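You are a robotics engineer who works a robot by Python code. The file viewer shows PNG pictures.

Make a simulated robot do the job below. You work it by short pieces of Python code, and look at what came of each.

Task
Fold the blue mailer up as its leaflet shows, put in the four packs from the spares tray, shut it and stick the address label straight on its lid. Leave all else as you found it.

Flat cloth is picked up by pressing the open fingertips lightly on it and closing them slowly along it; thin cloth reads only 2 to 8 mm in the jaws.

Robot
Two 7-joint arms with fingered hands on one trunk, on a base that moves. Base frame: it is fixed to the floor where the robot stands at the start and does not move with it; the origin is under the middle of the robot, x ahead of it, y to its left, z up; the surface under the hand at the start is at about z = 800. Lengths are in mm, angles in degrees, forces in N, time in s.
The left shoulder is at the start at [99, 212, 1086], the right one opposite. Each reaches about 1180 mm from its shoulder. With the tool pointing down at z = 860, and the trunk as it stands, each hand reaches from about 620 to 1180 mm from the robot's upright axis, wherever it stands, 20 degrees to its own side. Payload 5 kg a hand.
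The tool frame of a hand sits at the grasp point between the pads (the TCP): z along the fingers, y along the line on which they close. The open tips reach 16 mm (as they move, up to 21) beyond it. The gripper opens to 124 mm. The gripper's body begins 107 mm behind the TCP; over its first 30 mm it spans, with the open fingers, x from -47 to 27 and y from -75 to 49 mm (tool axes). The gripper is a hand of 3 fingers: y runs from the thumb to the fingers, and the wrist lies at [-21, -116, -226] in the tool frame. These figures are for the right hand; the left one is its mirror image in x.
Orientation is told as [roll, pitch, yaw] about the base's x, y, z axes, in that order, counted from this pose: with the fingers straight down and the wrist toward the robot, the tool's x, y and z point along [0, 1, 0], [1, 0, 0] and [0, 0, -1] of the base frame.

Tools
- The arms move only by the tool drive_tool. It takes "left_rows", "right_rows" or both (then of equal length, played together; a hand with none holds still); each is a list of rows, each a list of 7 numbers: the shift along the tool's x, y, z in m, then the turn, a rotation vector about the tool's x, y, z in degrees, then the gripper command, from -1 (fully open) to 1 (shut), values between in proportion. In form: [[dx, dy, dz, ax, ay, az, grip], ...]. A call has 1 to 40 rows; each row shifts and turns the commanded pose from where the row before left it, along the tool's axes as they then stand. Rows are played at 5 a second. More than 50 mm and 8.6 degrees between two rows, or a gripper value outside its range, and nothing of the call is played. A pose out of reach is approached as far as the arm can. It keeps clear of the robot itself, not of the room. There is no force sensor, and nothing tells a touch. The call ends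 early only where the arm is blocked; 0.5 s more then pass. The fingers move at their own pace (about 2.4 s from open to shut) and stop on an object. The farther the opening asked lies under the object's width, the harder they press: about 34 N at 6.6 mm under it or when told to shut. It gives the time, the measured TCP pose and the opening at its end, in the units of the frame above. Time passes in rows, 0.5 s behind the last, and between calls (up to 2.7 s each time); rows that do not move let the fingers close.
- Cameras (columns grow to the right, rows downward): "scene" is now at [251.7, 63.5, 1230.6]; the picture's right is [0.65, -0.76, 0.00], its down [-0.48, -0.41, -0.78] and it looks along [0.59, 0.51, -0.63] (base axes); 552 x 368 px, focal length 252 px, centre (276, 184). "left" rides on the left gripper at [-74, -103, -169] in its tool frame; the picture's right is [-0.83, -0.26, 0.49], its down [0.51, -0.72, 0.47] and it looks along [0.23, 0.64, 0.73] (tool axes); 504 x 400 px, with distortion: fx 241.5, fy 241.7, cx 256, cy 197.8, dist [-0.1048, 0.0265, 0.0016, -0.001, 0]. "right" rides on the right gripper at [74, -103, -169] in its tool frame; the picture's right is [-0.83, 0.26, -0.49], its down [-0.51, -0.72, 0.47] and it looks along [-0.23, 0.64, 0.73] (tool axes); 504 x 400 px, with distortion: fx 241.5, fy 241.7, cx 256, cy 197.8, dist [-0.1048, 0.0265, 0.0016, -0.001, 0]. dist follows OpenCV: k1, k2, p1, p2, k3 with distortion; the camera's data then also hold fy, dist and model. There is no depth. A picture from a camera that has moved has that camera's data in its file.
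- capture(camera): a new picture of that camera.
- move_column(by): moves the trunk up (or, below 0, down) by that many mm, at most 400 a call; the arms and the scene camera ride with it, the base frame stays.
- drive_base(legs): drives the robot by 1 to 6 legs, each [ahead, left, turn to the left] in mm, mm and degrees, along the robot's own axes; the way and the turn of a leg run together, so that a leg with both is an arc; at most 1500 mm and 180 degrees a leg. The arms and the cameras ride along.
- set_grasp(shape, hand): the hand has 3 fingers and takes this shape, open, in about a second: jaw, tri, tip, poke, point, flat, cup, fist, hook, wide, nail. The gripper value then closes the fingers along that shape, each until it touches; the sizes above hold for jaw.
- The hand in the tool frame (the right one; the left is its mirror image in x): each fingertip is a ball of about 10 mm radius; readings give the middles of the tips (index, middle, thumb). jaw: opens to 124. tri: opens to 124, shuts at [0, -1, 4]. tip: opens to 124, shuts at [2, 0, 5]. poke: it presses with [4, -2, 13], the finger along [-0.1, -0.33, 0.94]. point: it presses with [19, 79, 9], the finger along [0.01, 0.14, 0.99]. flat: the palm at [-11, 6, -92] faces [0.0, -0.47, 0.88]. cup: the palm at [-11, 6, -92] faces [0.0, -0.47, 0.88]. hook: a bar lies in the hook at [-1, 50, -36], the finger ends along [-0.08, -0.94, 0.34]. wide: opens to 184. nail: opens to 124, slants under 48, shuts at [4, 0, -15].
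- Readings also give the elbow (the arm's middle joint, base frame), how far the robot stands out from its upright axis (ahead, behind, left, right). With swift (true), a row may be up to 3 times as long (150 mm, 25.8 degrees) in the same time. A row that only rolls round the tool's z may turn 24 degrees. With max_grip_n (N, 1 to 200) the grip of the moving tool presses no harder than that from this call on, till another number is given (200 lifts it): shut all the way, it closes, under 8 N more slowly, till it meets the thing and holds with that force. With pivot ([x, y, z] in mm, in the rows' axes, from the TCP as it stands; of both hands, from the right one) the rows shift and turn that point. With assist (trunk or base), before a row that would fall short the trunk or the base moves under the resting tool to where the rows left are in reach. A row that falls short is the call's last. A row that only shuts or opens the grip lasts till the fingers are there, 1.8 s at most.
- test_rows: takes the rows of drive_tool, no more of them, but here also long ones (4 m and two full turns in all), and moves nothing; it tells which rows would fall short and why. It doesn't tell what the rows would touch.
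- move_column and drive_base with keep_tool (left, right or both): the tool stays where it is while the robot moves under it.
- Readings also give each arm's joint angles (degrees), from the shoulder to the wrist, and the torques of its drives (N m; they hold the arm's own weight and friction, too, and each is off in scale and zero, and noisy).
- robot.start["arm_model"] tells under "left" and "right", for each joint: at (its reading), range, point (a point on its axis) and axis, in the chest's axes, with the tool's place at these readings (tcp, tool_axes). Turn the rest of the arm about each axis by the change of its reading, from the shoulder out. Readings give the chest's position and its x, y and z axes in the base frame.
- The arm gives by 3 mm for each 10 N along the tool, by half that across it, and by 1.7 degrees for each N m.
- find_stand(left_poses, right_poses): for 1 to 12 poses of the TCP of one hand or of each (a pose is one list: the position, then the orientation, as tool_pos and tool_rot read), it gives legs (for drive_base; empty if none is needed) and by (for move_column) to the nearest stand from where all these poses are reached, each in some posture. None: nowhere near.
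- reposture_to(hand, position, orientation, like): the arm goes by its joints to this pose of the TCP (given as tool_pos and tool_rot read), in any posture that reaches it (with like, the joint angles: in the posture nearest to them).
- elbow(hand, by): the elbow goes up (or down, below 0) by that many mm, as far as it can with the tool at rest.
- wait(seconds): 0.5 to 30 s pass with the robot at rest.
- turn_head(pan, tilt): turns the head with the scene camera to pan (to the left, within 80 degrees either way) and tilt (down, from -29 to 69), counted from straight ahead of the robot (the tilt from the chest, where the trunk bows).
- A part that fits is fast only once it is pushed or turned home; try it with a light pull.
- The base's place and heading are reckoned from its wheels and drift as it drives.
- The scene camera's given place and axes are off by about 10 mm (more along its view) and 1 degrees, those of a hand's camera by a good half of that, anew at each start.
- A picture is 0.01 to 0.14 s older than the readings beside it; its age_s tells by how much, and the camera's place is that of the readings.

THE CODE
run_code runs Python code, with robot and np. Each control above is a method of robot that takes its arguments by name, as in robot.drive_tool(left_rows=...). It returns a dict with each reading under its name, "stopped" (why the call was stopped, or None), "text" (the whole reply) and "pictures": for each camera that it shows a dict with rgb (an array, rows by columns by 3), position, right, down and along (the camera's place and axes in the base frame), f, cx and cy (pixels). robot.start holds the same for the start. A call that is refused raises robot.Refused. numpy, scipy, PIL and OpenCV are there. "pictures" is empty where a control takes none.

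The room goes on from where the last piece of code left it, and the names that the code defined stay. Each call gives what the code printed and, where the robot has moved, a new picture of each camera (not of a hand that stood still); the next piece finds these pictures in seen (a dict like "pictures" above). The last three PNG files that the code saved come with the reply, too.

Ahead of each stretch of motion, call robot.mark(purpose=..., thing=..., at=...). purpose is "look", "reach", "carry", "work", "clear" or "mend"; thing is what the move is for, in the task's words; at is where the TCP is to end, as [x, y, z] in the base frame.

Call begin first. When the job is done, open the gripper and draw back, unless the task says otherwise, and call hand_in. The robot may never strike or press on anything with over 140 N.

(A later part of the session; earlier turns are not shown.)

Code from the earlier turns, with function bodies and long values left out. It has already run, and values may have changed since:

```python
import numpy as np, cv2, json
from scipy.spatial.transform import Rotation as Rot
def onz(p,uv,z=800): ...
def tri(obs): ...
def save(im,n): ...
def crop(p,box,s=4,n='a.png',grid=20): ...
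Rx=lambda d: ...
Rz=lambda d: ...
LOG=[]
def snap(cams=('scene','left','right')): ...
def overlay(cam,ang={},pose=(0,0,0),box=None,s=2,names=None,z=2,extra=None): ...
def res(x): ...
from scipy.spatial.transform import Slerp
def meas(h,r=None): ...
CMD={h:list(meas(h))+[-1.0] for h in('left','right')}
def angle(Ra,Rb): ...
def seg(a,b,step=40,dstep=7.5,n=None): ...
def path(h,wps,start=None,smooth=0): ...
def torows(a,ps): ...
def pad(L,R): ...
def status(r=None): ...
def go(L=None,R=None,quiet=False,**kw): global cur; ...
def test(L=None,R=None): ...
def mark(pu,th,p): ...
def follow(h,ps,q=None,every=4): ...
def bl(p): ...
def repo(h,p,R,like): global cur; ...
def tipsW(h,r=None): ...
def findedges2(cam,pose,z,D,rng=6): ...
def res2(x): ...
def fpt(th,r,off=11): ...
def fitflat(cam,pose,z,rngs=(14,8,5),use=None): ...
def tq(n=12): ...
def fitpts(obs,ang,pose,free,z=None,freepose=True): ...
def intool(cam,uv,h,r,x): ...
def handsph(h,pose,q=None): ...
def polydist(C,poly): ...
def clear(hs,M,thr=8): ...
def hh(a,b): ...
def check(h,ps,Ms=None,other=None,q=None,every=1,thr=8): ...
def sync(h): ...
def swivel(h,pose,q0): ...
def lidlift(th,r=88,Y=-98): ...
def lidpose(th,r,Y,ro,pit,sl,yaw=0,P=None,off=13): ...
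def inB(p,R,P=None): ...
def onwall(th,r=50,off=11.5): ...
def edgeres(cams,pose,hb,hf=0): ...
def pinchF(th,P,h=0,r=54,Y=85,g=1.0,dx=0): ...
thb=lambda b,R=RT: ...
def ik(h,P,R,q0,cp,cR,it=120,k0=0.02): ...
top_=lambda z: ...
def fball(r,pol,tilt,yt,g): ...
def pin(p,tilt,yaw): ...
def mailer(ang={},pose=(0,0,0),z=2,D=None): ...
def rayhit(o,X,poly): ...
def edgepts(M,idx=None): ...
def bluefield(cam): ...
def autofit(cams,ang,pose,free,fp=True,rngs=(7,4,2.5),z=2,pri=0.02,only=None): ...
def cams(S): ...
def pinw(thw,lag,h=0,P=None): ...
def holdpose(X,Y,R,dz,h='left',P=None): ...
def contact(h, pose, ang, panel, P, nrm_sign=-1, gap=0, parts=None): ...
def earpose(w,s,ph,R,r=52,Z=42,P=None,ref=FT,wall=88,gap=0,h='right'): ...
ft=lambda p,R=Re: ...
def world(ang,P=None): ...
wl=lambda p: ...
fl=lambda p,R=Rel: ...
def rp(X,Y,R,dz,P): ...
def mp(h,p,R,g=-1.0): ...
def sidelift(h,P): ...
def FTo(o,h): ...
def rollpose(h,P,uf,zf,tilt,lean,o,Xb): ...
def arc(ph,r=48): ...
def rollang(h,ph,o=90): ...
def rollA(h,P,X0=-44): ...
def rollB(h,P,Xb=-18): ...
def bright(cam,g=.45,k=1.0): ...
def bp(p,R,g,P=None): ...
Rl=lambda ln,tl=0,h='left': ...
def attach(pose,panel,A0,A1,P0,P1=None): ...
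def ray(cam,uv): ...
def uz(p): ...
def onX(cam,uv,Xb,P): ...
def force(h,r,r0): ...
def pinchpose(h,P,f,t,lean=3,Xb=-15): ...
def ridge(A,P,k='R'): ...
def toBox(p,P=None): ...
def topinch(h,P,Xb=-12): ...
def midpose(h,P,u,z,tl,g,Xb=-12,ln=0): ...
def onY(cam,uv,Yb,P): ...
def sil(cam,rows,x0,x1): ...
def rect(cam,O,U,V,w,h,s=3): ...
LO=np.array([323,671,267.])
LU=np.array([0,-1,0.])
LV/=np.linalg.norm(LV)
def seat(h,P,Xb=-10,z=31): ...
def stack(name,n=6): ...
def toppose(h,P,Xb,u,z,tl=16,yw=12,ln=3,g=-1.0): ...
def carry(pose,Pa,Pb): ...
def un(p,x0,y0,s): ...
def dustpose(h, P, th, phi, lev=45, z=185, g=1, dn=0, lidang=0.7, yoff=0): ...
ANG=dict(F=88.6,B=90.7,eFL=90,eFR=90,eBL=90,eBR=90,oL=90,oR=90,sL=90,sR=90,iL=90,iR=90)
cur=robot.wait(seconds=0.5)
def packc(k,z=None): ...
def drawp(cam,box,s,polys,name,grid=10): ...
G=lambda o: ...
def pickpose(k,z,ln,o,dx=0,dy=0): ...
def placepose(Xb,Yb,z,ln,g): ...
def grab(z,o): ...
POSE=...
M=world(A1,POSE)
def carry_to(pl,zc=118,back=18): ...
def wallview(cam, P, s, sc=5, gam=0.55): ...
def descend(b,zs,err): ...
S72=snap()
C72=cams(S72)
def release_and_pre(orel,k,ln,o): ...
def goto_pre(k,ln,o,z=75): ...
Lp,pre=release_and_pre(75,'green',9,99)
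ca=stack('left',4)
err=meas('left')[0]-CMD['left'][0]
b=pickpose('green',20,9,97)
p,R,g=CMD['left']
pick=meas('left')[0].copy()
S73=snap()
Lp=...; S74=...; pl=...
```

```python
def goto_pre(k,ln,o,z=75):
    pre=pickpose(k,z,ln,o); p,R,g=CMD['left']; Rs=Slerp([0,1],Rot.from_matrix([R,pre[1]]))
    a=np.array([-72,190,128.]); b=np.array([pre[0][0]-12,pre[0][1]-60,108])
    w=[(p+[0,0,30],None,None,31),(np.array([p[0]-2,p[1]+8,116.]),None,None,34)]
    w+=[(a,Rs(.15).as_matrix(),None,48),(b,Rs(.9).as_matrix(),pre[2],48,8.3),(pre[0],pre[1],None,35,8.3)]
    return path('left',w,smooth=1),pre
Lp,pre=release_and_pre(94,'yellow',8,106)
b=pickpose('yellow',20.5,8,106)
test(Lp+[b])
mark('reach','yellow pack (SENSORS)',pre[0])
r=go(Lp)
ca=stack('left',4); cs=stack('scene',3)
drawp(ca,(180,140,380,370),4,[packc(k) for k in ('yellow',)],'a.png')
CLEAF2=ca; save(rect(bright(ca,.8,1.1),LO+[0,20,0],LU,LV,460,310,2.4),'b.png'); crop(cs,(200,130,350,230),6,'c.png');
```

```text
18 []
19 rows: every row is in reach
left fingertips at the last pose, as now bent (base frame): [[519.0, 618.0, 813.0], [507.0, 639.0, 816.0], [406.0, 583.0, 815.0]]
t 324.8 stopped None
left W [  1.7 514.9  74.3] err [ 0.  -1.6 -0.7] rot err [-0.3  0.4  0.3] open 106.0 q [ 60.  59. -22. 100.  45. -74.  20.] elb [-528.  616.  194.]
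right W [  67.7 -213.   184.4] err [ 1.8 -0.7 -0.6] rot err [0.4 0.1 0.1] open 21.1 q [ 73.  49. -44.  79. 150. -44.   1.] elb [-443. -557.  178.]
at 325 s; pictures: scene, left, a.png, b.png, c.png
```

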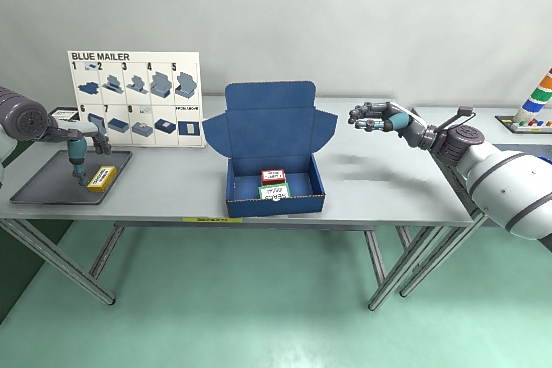

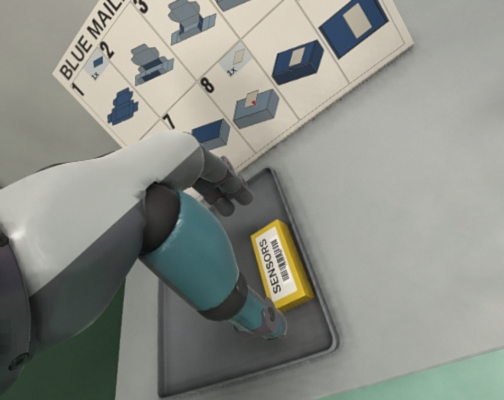

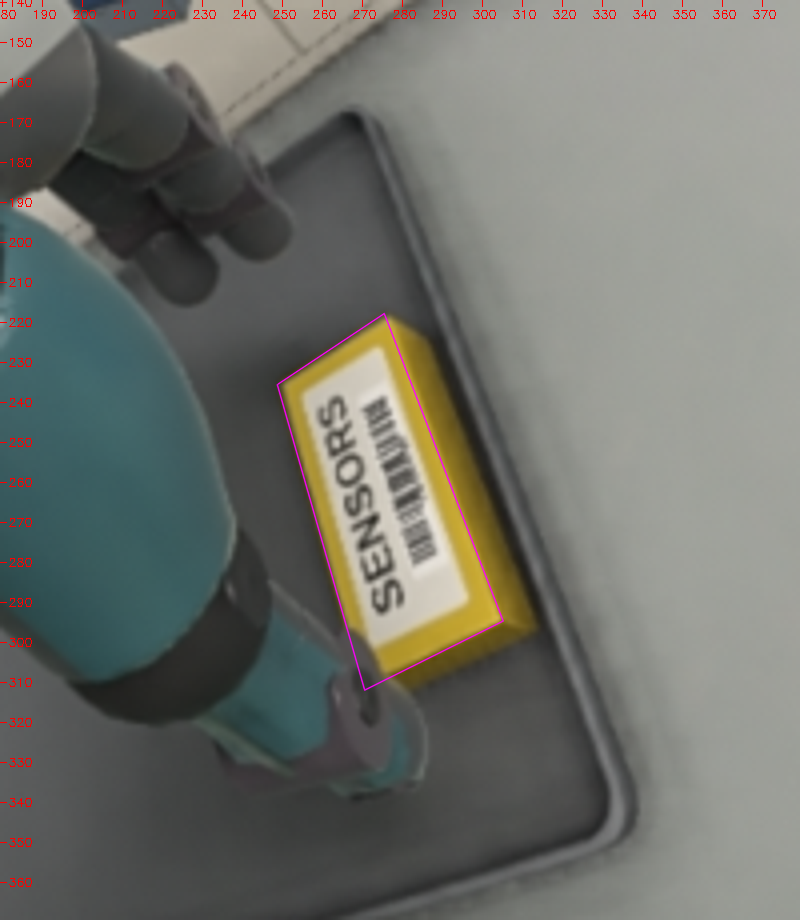

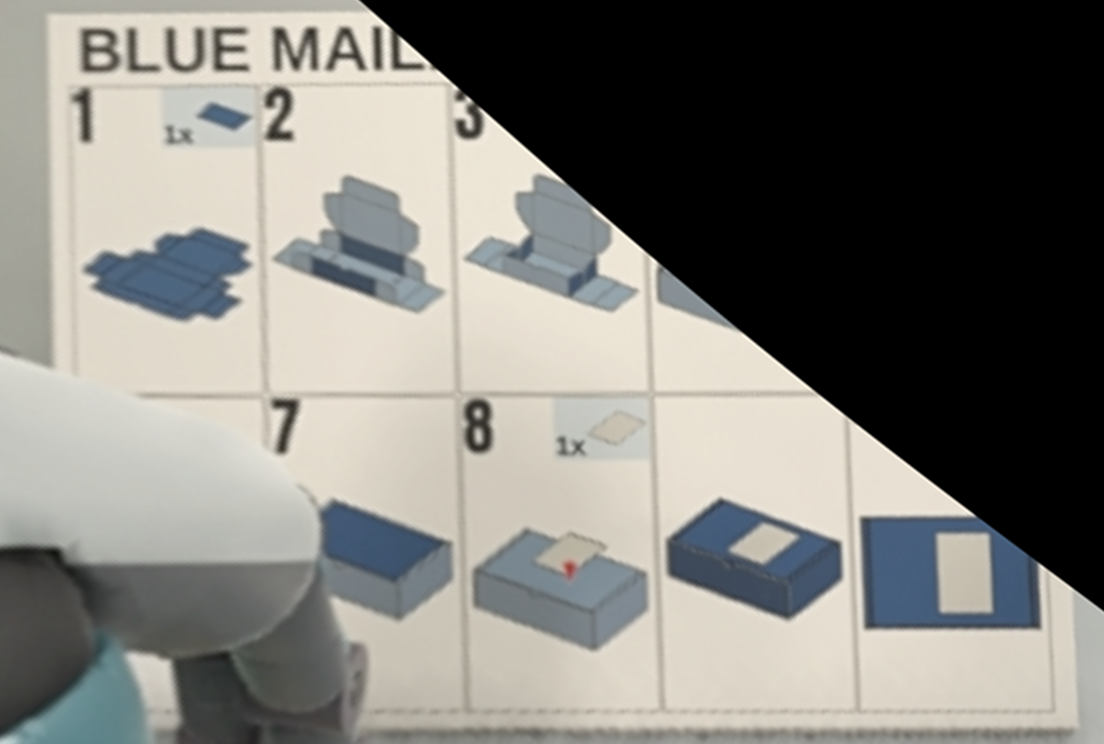

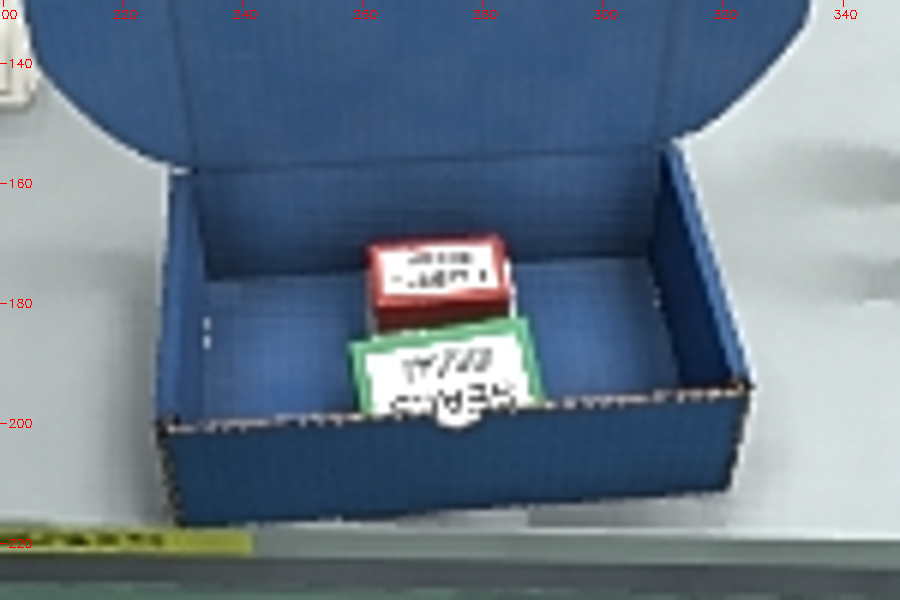

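```python
cs=stack('scene',6); crr=stack('right',4)
crop(cs,(250,160,300,208),18,'a.png',grid=10); crop(bright(crr,.7,1.2),(170,300,340,400),6,'b.png',grid=10)
for z in (20.5,30,40):
    print(z,[toBox(onz(cs,un(a,200,130,6),z)[0]).round(1) for a in [(350,341),(527,318),(543,398),(358,412)]])
print([toBox(onz(cs,un(a,200,130,6),46)[0]).round(1) for a in [(367,243),(501,235),(509,298),(374,306)]])
```

```text
20.5 [array([11.5, 43. , 20.5]), array([ 20.1, -43.7,  20.5]), array([-32.4, -44.8,  20.5]), array([-34. ,  41.1,  20.5])]
30 [array([ 2.4, 42.9, 30. ]), array([ 10.7, -42.2,  30. ]), array([-40.8, -43.3,  30. ]), array([-42.4,  41. ,  30. ])]
40 [array([-7.3, 42.9, 40. ]), array([  0.9, -40.6,  40. ]), array([-49.6, -41.7,  40. ]), array([-51.1,  41. ,  40. ])]
[array([52.5, 32. , 46. ]), array([ 53.1, -33.8,  46. ]), array([  8.9, -32.8,  46. ]), array([ 8.7, 30.8, 46. ])]
at 325 s; pictures: a.png, b.png
```

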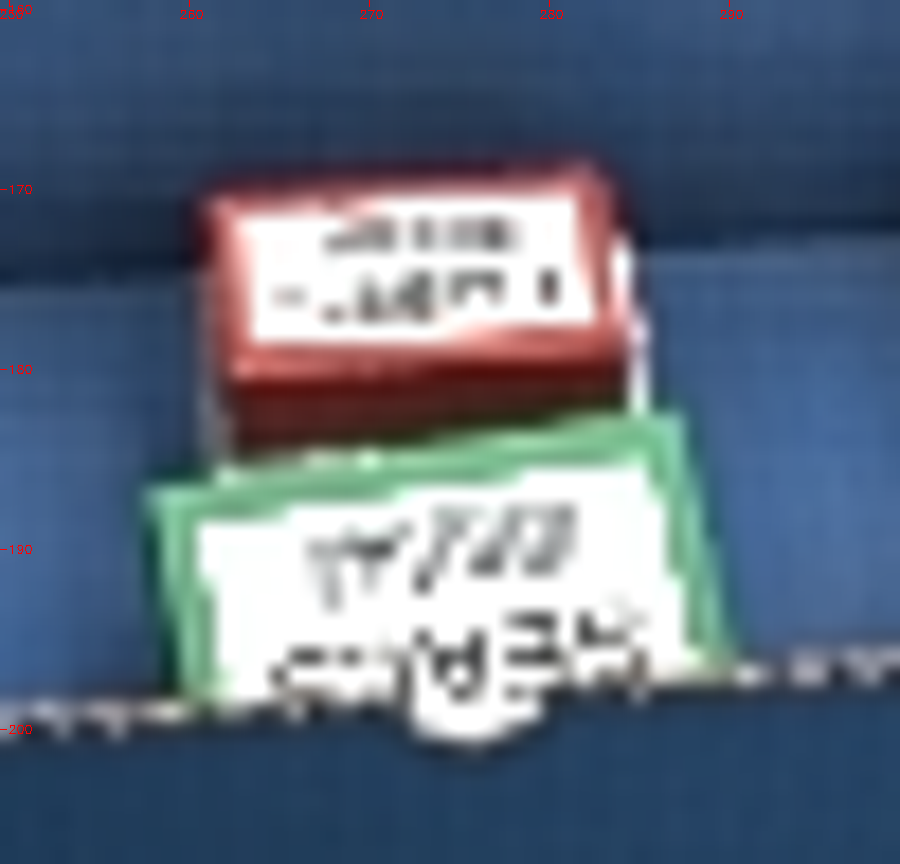

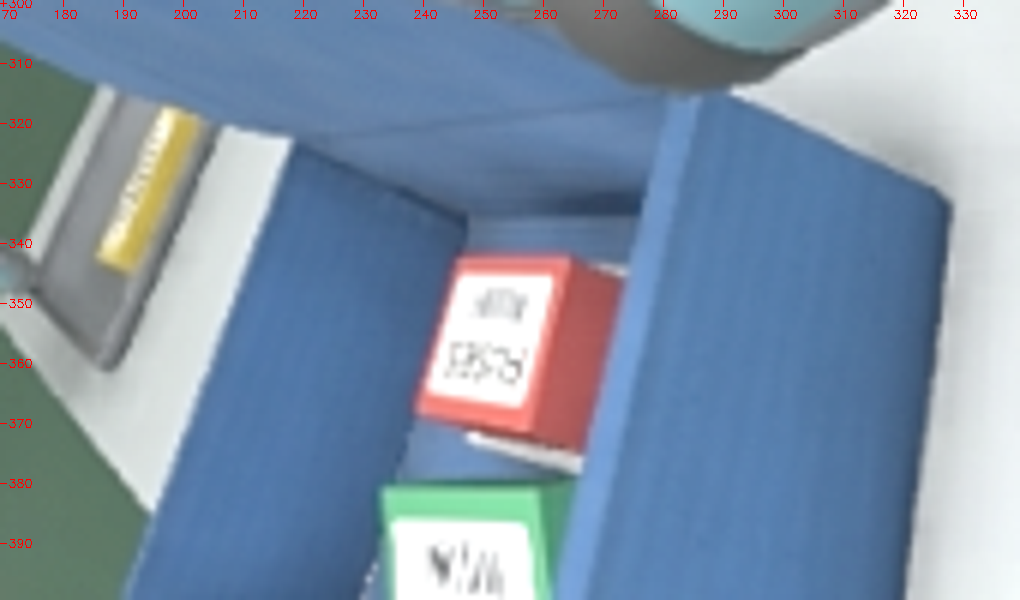

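```python
def T2(a,b): 
    X,e=tri([(cs,un(a,250,160,18)),(crr,un(b,170,300,6))]); return toBox(X).round(1),np.round(e,1).tolist()
print('green rear-left',T2((145,487),(381,487)))
print('green rear-right',T2((680,412),(538,484)))
print('label rl',T2((195,520),(391,518)),'label rr',T2((640,463),(527,521)))
print('red rl',T2((200,195),(455,255)),'rr',T2((600,172),(572,256)),'fr',T2((628,350),(533,435)),'fl',T2((222,378),(415,413)))
print('white fl',T2((215,478),(466,437)))
crop(S74['scene'],(250,160,300,208),18,'a.png',grid=10); crop(bright(cams(S74)[2],.7,1.2),(170,300,340,400),6,'b.png',grid=10);
for r_ in LOG[-3:]: print(r_['t'],r_['left_opening'])
```

```text
green rear-left (array([-10.1,  43.6,  42. ]), [[0.0, 0.0], [-0.0, -0.1]])
green rear-right (array([  0.8, -40.2,  41.1]), [[-0.1, -0.1], [0.1, 0.3]])
label rl (array([-16.1,  36.2,  40. ]), [[0.0, 0.1], [-0.1, -0.2]]) label rr (array([ -6.9, -33.3,  37.8]), [[-0.0, -0.0], [0.0, 0.1]])
red rl (array([51.5, 32.3, 45.8]), [[-0.0, -0.0], [0.0, 0.0]]) rr (array([ 52.8, -33.4,  44.5]), [[0.0, 0.1], [-0.1, -0.1]]) fr (array([ 11.4, -33.7,  43.2]), [[0.1, 0.3], [-0.3, -0.6]]) fl (array([ 9.6, 30.7, 44.7]), [[0.0, 0.1], [-0.1, -0.2]])
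white fl (array([ 8. , 32.8, 25.4]), [[-0.1, -0.2], [0.2, 0.4]])
319.1 78.6
320.6 97.0
324.8 106.0
at 325 s; pictures: a.png, b.png
```

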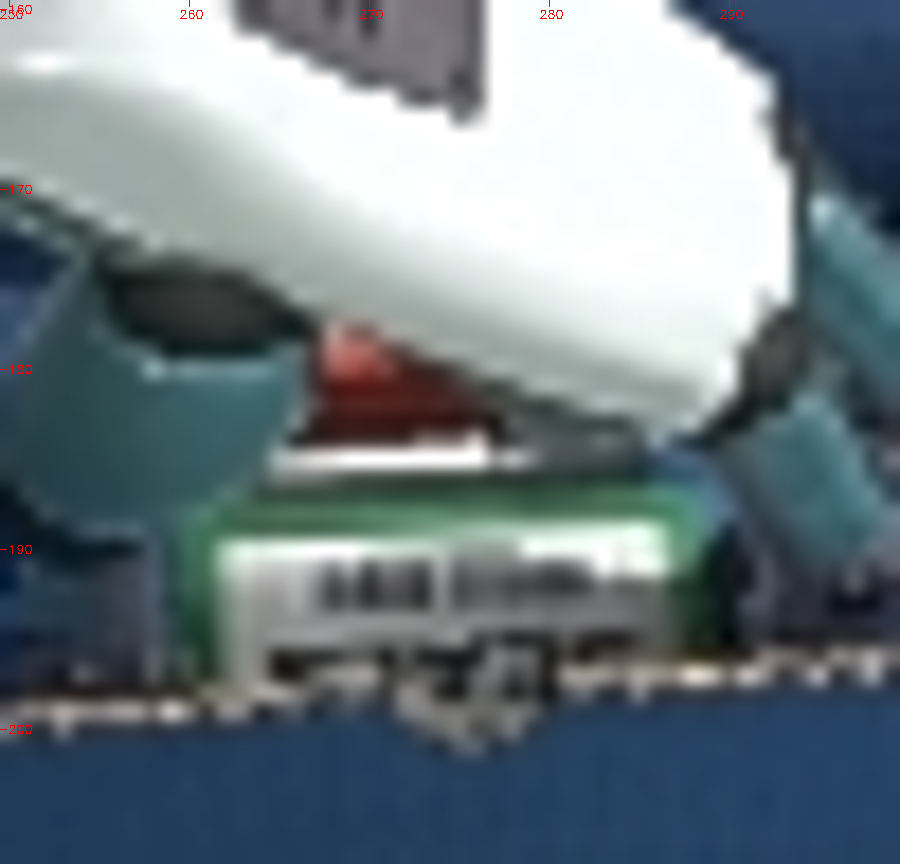

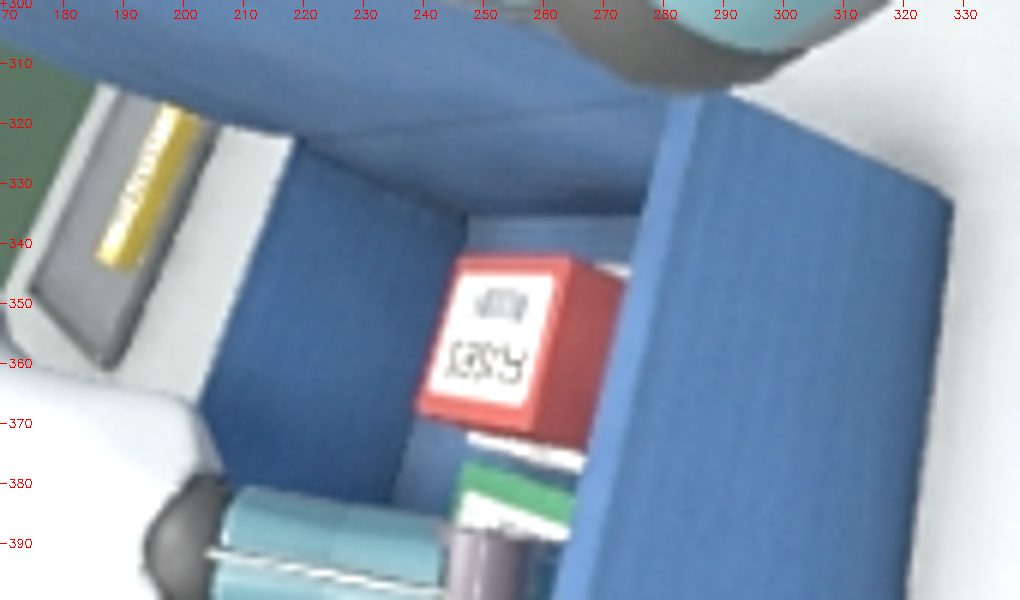

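```python
def boxfaces(name,c,yaw,w,L,z0,z1):
    R=Rz(POSE[2]+yaw); o=inB(np.array([*c,0.]),np.eye(3),POSE)[0]
    q=lambda z:np.array([o+R@np.array([a*w/2,b*L/2,0])+[0,0,z] for a,b in [(-1,-1),(1,-1),(1,1),(-1,1)]])
    return {name:q(z1)}
M2={**M,**boxfaces('red',(31.5,-1),0,42,64,24,45)}
def nudge(Xb,z,Yb=-16,dn=72,o=21):
    zt=np.array([0,1,0.]); yt=np.array([1.,0,0]); R=Rx(-dn)@np.c_[np.cross(yt,zt),yt,zt]
    return inB(np.array([Xb,Yb,z])-R@np.array([-16,o/2+11,5.4]),R,POSE)+[G(o)]
hov=nudge(0,66); tch=nudge(1,49.5); end=nudge(-11,46)
p,R,g=CMD['right']; Rs=Slerp([0,1],Rot.from_matrix([R,hov[1]]))
Rp=path('right',[((0,-200,180),Rs(.2).as_matrix(),None,36,8),((-45,-60,135),Rs(.8).as_matrix(),None,36,8),(hov[0],hov[1],None,30,8)],smooth=1)
print(len(Rp),[(i,w) for i,w in enumerate([clear(handsph('right',b),M2,12) for b in Rp+[tch,end]]) if w])
check('right',Rp,every=3); test(None,Rp+[tch,end])
```

```text
11 [(11, 'red/idx:5 red/mid:0'), (12, 'F/thb:3 red/mid:6')]
0 [ 74.  55. -49.  88. 147. -39.   3.]  17 
3 [ 75.  58. -48. 104. 104. -36.  34.]  40 
6 [ 81.  53. -53. 114.  66. -51.  60.]  30 
9 [ 88.  44. -65. 116.  47. -66.  70.]  28 
10 [ 90.  40. -69. 116.  43. -70.  73.]  28 
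13 rows: every row is in reach
right fingertips at the last pose, as now bent (base frame): [[578.0, 117.0, 854.0], [587.0, 96.0, 846.0], [542.0, 91.0, 852.0]]
at 325 s; pictures: scene
```

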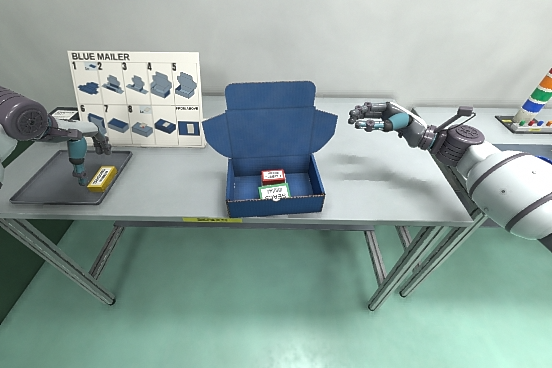

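```python
hov=nudge(-1,64,o=8)
Rp=path('right',[((0,-200,180),Rs(.2).as_matrix(),hov[2],36,8),((-45,-60,135),Rs(.8).as_matrix(),None,36,8),(hov[0],hov[1],None,30,8)],smooth=1)
err=meas('left')[0]-CMD['left'][0]
b=pickpose('yellow',20.5,8,104,dx=1)
Lp=descend(b,(58,41,28,21.5,20.5),err*0.7); Lp+=[Lp[-1]]+[[Lp[-1][0],Lp[-1][1],G(76)]]*5
mark('mend','green pack (SEALS) lying tilted in the mailer',hov[0])
r=go(Lp,Rp); print(tipsW('left')); print([toBox(t).round(1) for t in tipsW('right')]); pick=meas('left')[0].copy()
crr=stack('right',4); cs=stack('scene',4); ca=stack('left',2)
crop(bright(crr,.7,1.2),(160,150,340,340),5,'a.png'); crop(cs,(230,140,330,220),9,'b.png'); crop(ca,(180,150,360,340),4,'c.png');
```

```text
t 327.7 stopped None
left W [  3.4 517.3  20.8] err [ 1.9 -1.3  0.3] rot err [-0.2 -0.1  0.2] open 83.9 q [ 57.  58. -23.  98.  43. -68.  21.] elb [-539.  612.  182.]
right W [-48.9   6.4  74.6] err [0.9 0.2 0.5] rot err [-0.2 -0.1 -0.1] open 6.0 q [101.  42. -82. 115.  45. -63.  79.] elb [-327. -503.  280.]
[[ 55.88 512.81  14.82]
 [ 54.46 536.14  18.12]
 [-48.1  514.74  16.13]]
[array([-2.2,  7. , 72.5]), array([ -2. , -14.7,  65.1]), array([-29.6,  -1.6,  70.8])]
at 328 s; pictures: scene, right, left, a.png, b.png, c.png
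```

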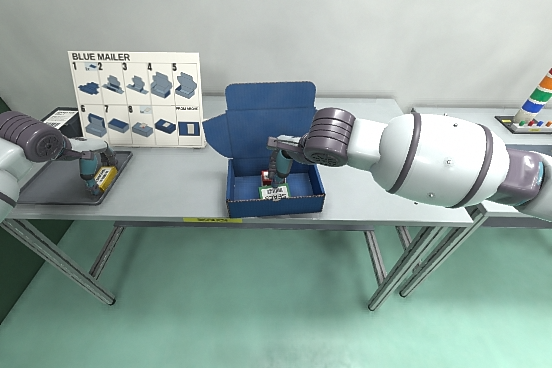

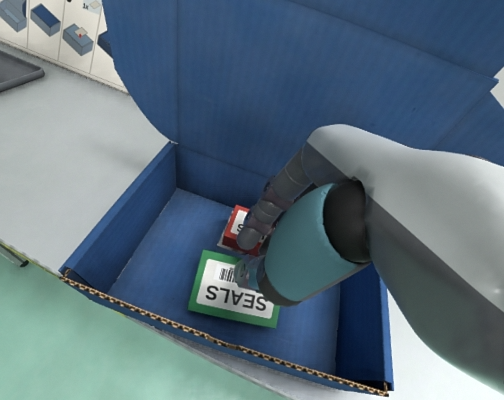

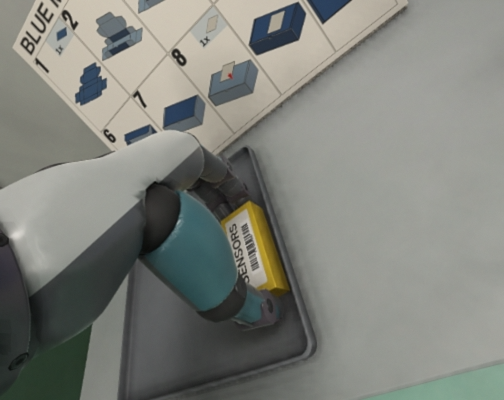

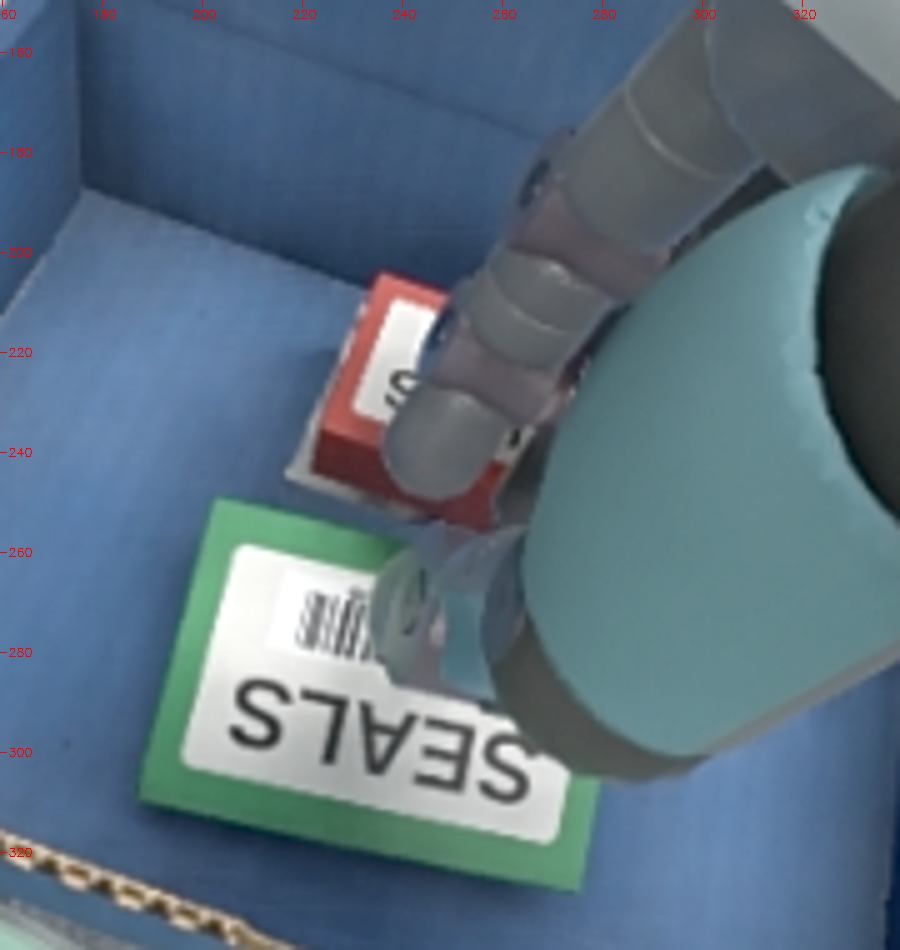

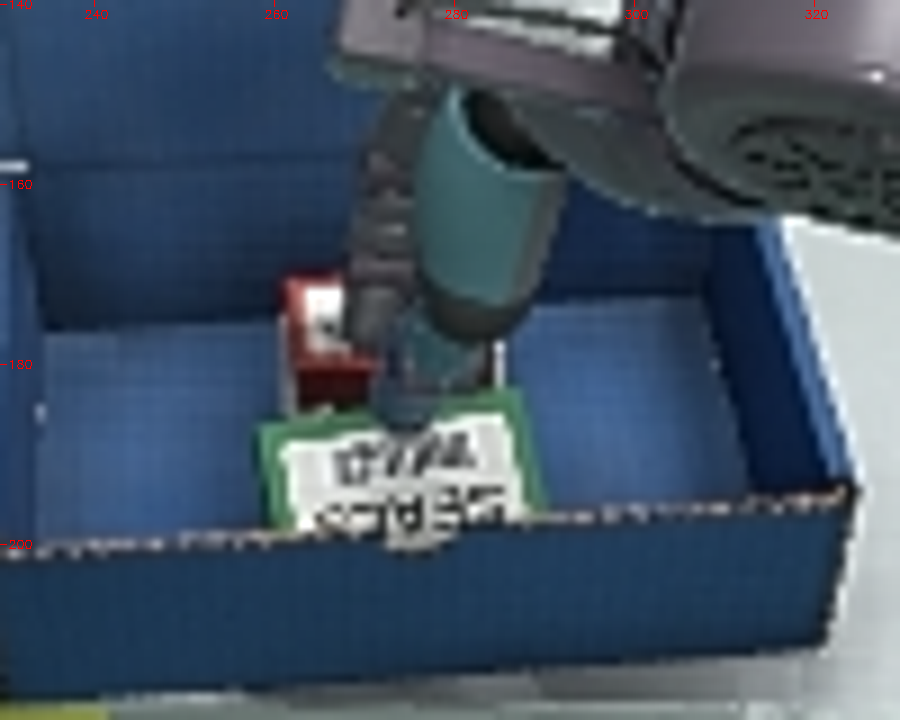

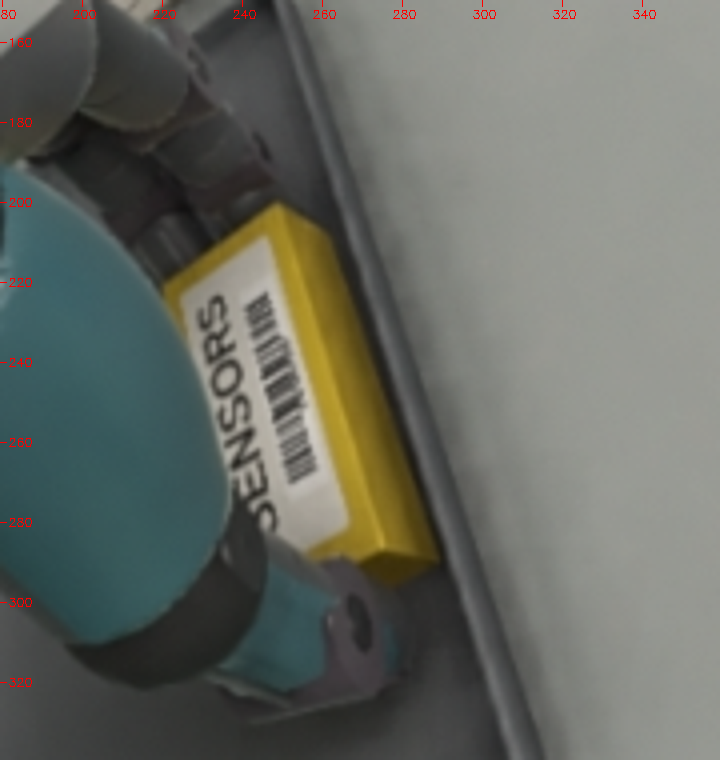

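```python
print('green rl',toBox(onz(crr,un((216,498),160,150,5),42)[0]).round(1),'red fl',toBox(onz(crr,un((320,428),160,150,5),45)[0]).round(1),
      'green front',[toBox(onz(crr,un(a,160,150,5),20)[0]).round(1) for a in [(139,797),(581,890)]])
seq=[nudge(0.5,55,-20,o=8),nudge(0.5,49,-20,o=8),nudge(-3,47,-20,o=8),nudge(-6.5,46,-20,o=8),nudge(-9,45.5,-20,o=8)]
mark('mend','green pack (SEALS) lying tilted in the mailer',seq[-1][0])
r=go(None,seq); print([toBox(t).round(1) for t in tipsW('right')])
crr=stack('right',4); cs=stack('scene',4)
crop(bright(crr,.7,1.2),(160,170,340,360),5,'a.png'); crop(cs,(230,140,330,220),9,'b.png');
```

```text
green rl [-11.3  42.   42. ] red fl [ 9.1 28.7 45. ] green front [array([-61.2,  35. ,  20. ]), array([-50.5, -47.5,  20. ])]
t 329.2 stopped None
left W [  3.3 517.1  20.9] err [ 1.7 -1.5  0.4] rot err [-0.2 -0.1  0.2] open 83.5 q [ 57.  58. -23.  98.  43. -68.  21.] elb [-539.  612.  182.]
right W [-57.2   0.2  56.2] err [ 0.1 -1.1  0.6] rot err [-0.2 -0.2 -0.1] open 7.0 q [ 99.  42. -82. 115.  42. -63.  79.] elb [-337. -511.  269.]
[array([-11.2,   1.8,  54.1]), array([-10.1, -21. ,  46.6]), array([-38.5,  -6.8,  52.4])]
at 329 s; pictures: scene, right, a.png, b.png
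```

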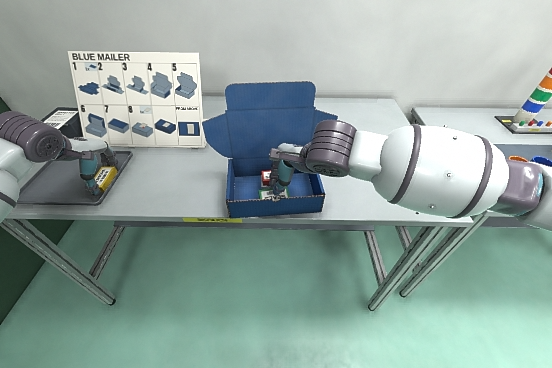

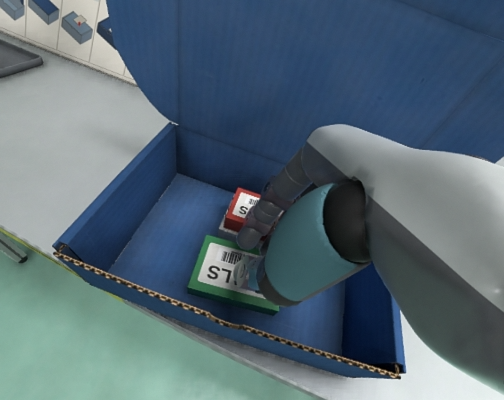

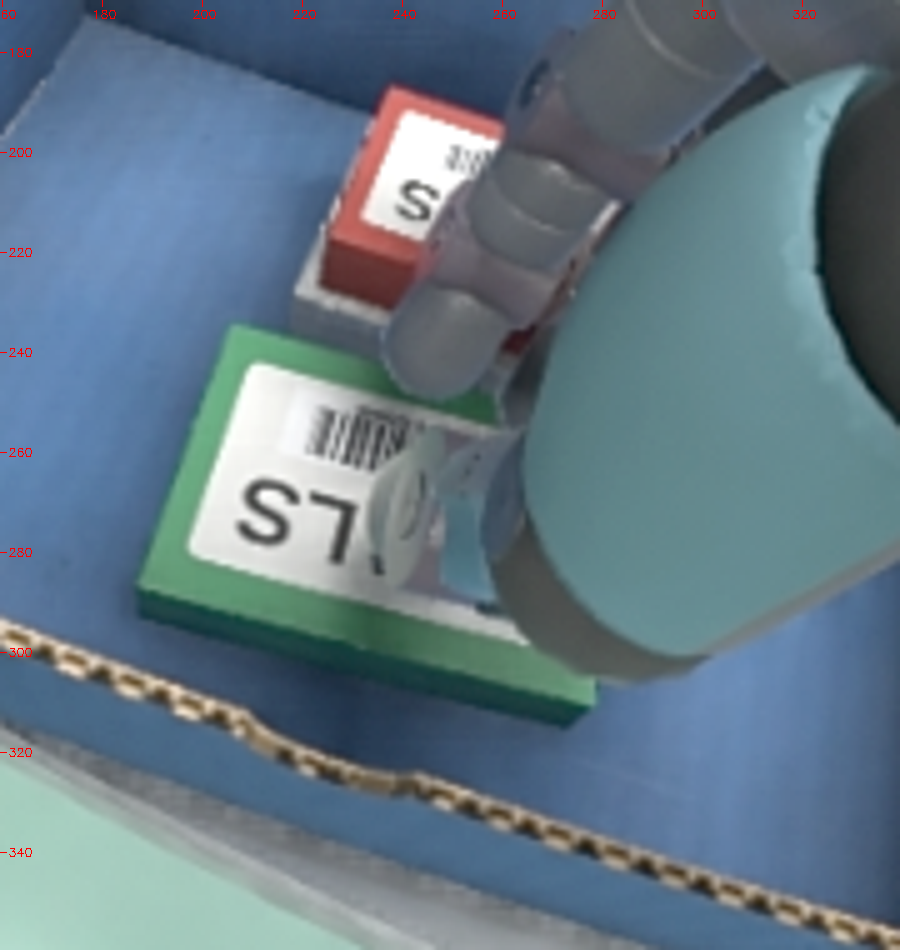

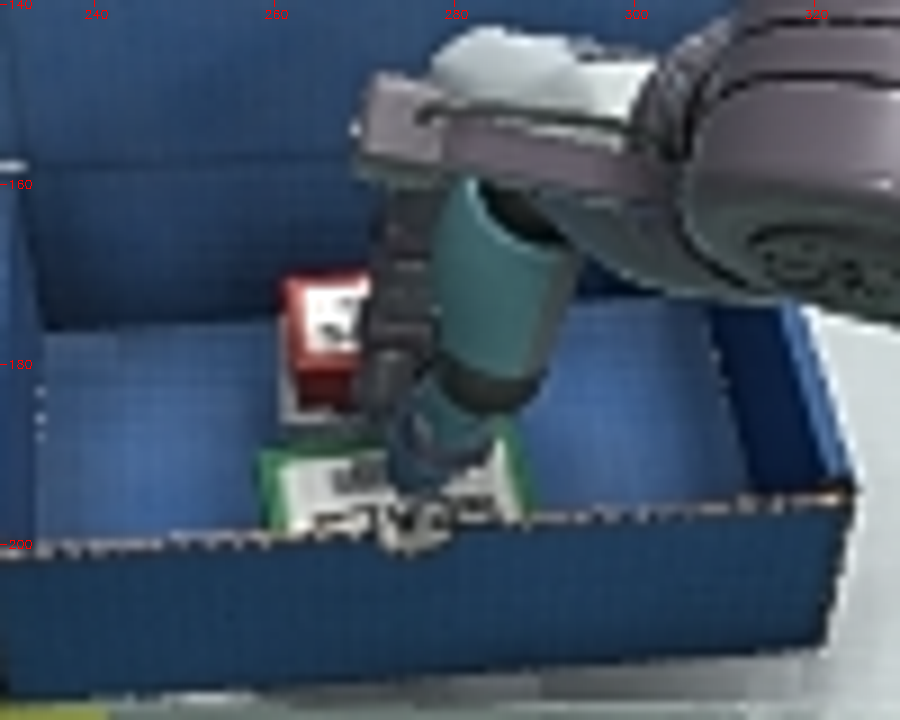

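```python
X,e=tri([(crr,un((232,323),160,170,5)),(cs,un((258,450),230,140,9))]); print(toBox(X),e)
print([toBox(onz(crr,un(a,160,170,5),21)[0]).round(1) for a in [(232,323),(137,587),(594,703)]],[toBox(onz(crr,un(a,160,170,5),3.5)[0]).round(1) for a in [(140,617),(570,728)]])
A2,P2=autofit([cs,crr],ANG,POSE,['F','B','lid','dL','dR','T'])
save(overlay(crr,A2,P2,s=2),'a.png')
```

```text
[-4.   42.5  24.31] [array([-0.2, -0.2]), array([0.1, 0. ])]
[array([-2.3, 42.8, 21. ]), array([-57.5,  37.7,  21. ]), array([-49.7, -44.9,  21. ])] [array([-57.1,  37.4,   3.5]), array([-49.7, -45.5,   3.5])]
n [220, 151] med 0.29 [-35.74  10.15   5.66] {'F': 88.0, 'B': 91.7, 'lid': -2.1, 'dL': 0.7, 'dR': 4.8, 'T': 4.1}
at 329 s; pictures: a.png
```

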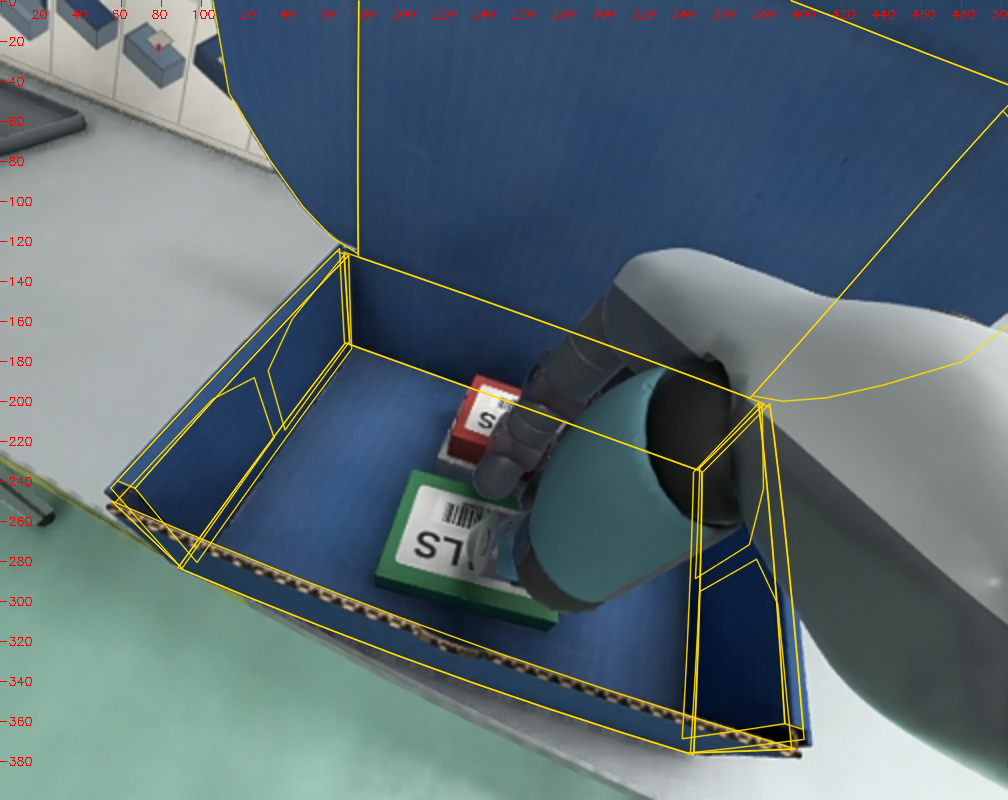

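```python
pl=inB(np.array([-25.5,1,36.3]),Rz(3)@Rl(8,0),POSE)+[CMD['left'][2]]
def carry_y(pl,zc=118):
    p,R,g=CMD['left']; Rs=Slerp([0,1],Rot.from_matrix([R,pl[1]]))
    return path('left',[(p+[0,0,14],None,None,14),(p+[0,0,45],None,None,31),(np.array([-25,440,zc]),Rs(.2).as_matrix(),None,42),(np.array([-72,170,zc+4]),Rs(.85).as_matrix(),None,42,8.3),(pl[0]+[-4,8,zc-pl[0][2]-8],pl[1],None,42),(pl[0]+[0,0,28],None,None,32),(pl[0]+[0,0,7],None,None,21),(pl[0],None,None)],smooth=1)
Lp=carry_y(pl)
park=dustpose('right',P2,0,-3,lev=100,g=G(44))
p,R,g=CMD['right']; Rs=Slerp([0,1],Rot.from_matrix([R,park[1]]))
Rp=path('right',[(p+[2,0,22],None,None,22),((-48,-50,135),Rs(.2).as_matrix(),None,36,8),((-12,-215,180),Rs(.8).as_matrix(),park[2],36,8),(park[0],park[1],None,30,8)],smooth=1)
n,d=pad(Lp,Rp)
print(len(Lp),[(i,w) for i,w in enumerate([clear(handsph('left',b),M2,8) for b in Lp]) if w], clear(handsph('left',[pl[0],pl[1],G(110)]),M2,15))
cr_=[(i,w) for i,w in enumerate([clear(handsph('right',b),M2,12) for b in Rp]) if w]; print(len(Rp),cr_)
print(min(float(hh(handsph('left',a),handsph('right',b)).split(':')[1]) for a,b in zip(d['left'],d['right'])))
if not any('dR' in w or 'lid' in w for i,w in cr_):
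    mark('carry','yellow pack (SENSORS) into the blue mailer',pl[0])
    r=go(Lp,Rp); print([toBox(t).round(1) for t in tipsW('left')])
    S75=snap(); C75=cams(S75)
    crop(C75[0],(200,130,350,230),6,'a.png'); crop(bright(C75[1],.7,1.2),(180,150,360,340),4,'b.png'); crop(bright(C75[2],.7,1.2),(150,270,350,400),5,'c.png');
```

```text
20 [] table/idx:21
14 [(0, 'red/mid:11')]
149.0
t 333.7 stopped None
left W [-58.8   6.5  38.3] err [ 0.7 -2.1  2. ] rot err [-0.3  0.2 -0.1] open 83.7 q [ 75.  30. -45. 104.  67. -77. -31.] elb [-367.  429.  110.]
right W [  65.4 -197.4  186.7] err [ 0.8 -0.5  1.7] rot err [ 0.1 -0.3  0.2] open 41.2 q [ 70.  47. -39.  80. 144. -44.   5.] elb [-444. -545.  157.]
[array([-30.2, -53. ,  32.3]), array([ -5.7, -52.1,  35.8]), array([-27.3,  50.8,  33.9])]
at 334 s; pictures: scene, right, left, a.png, b.png, c.png
```

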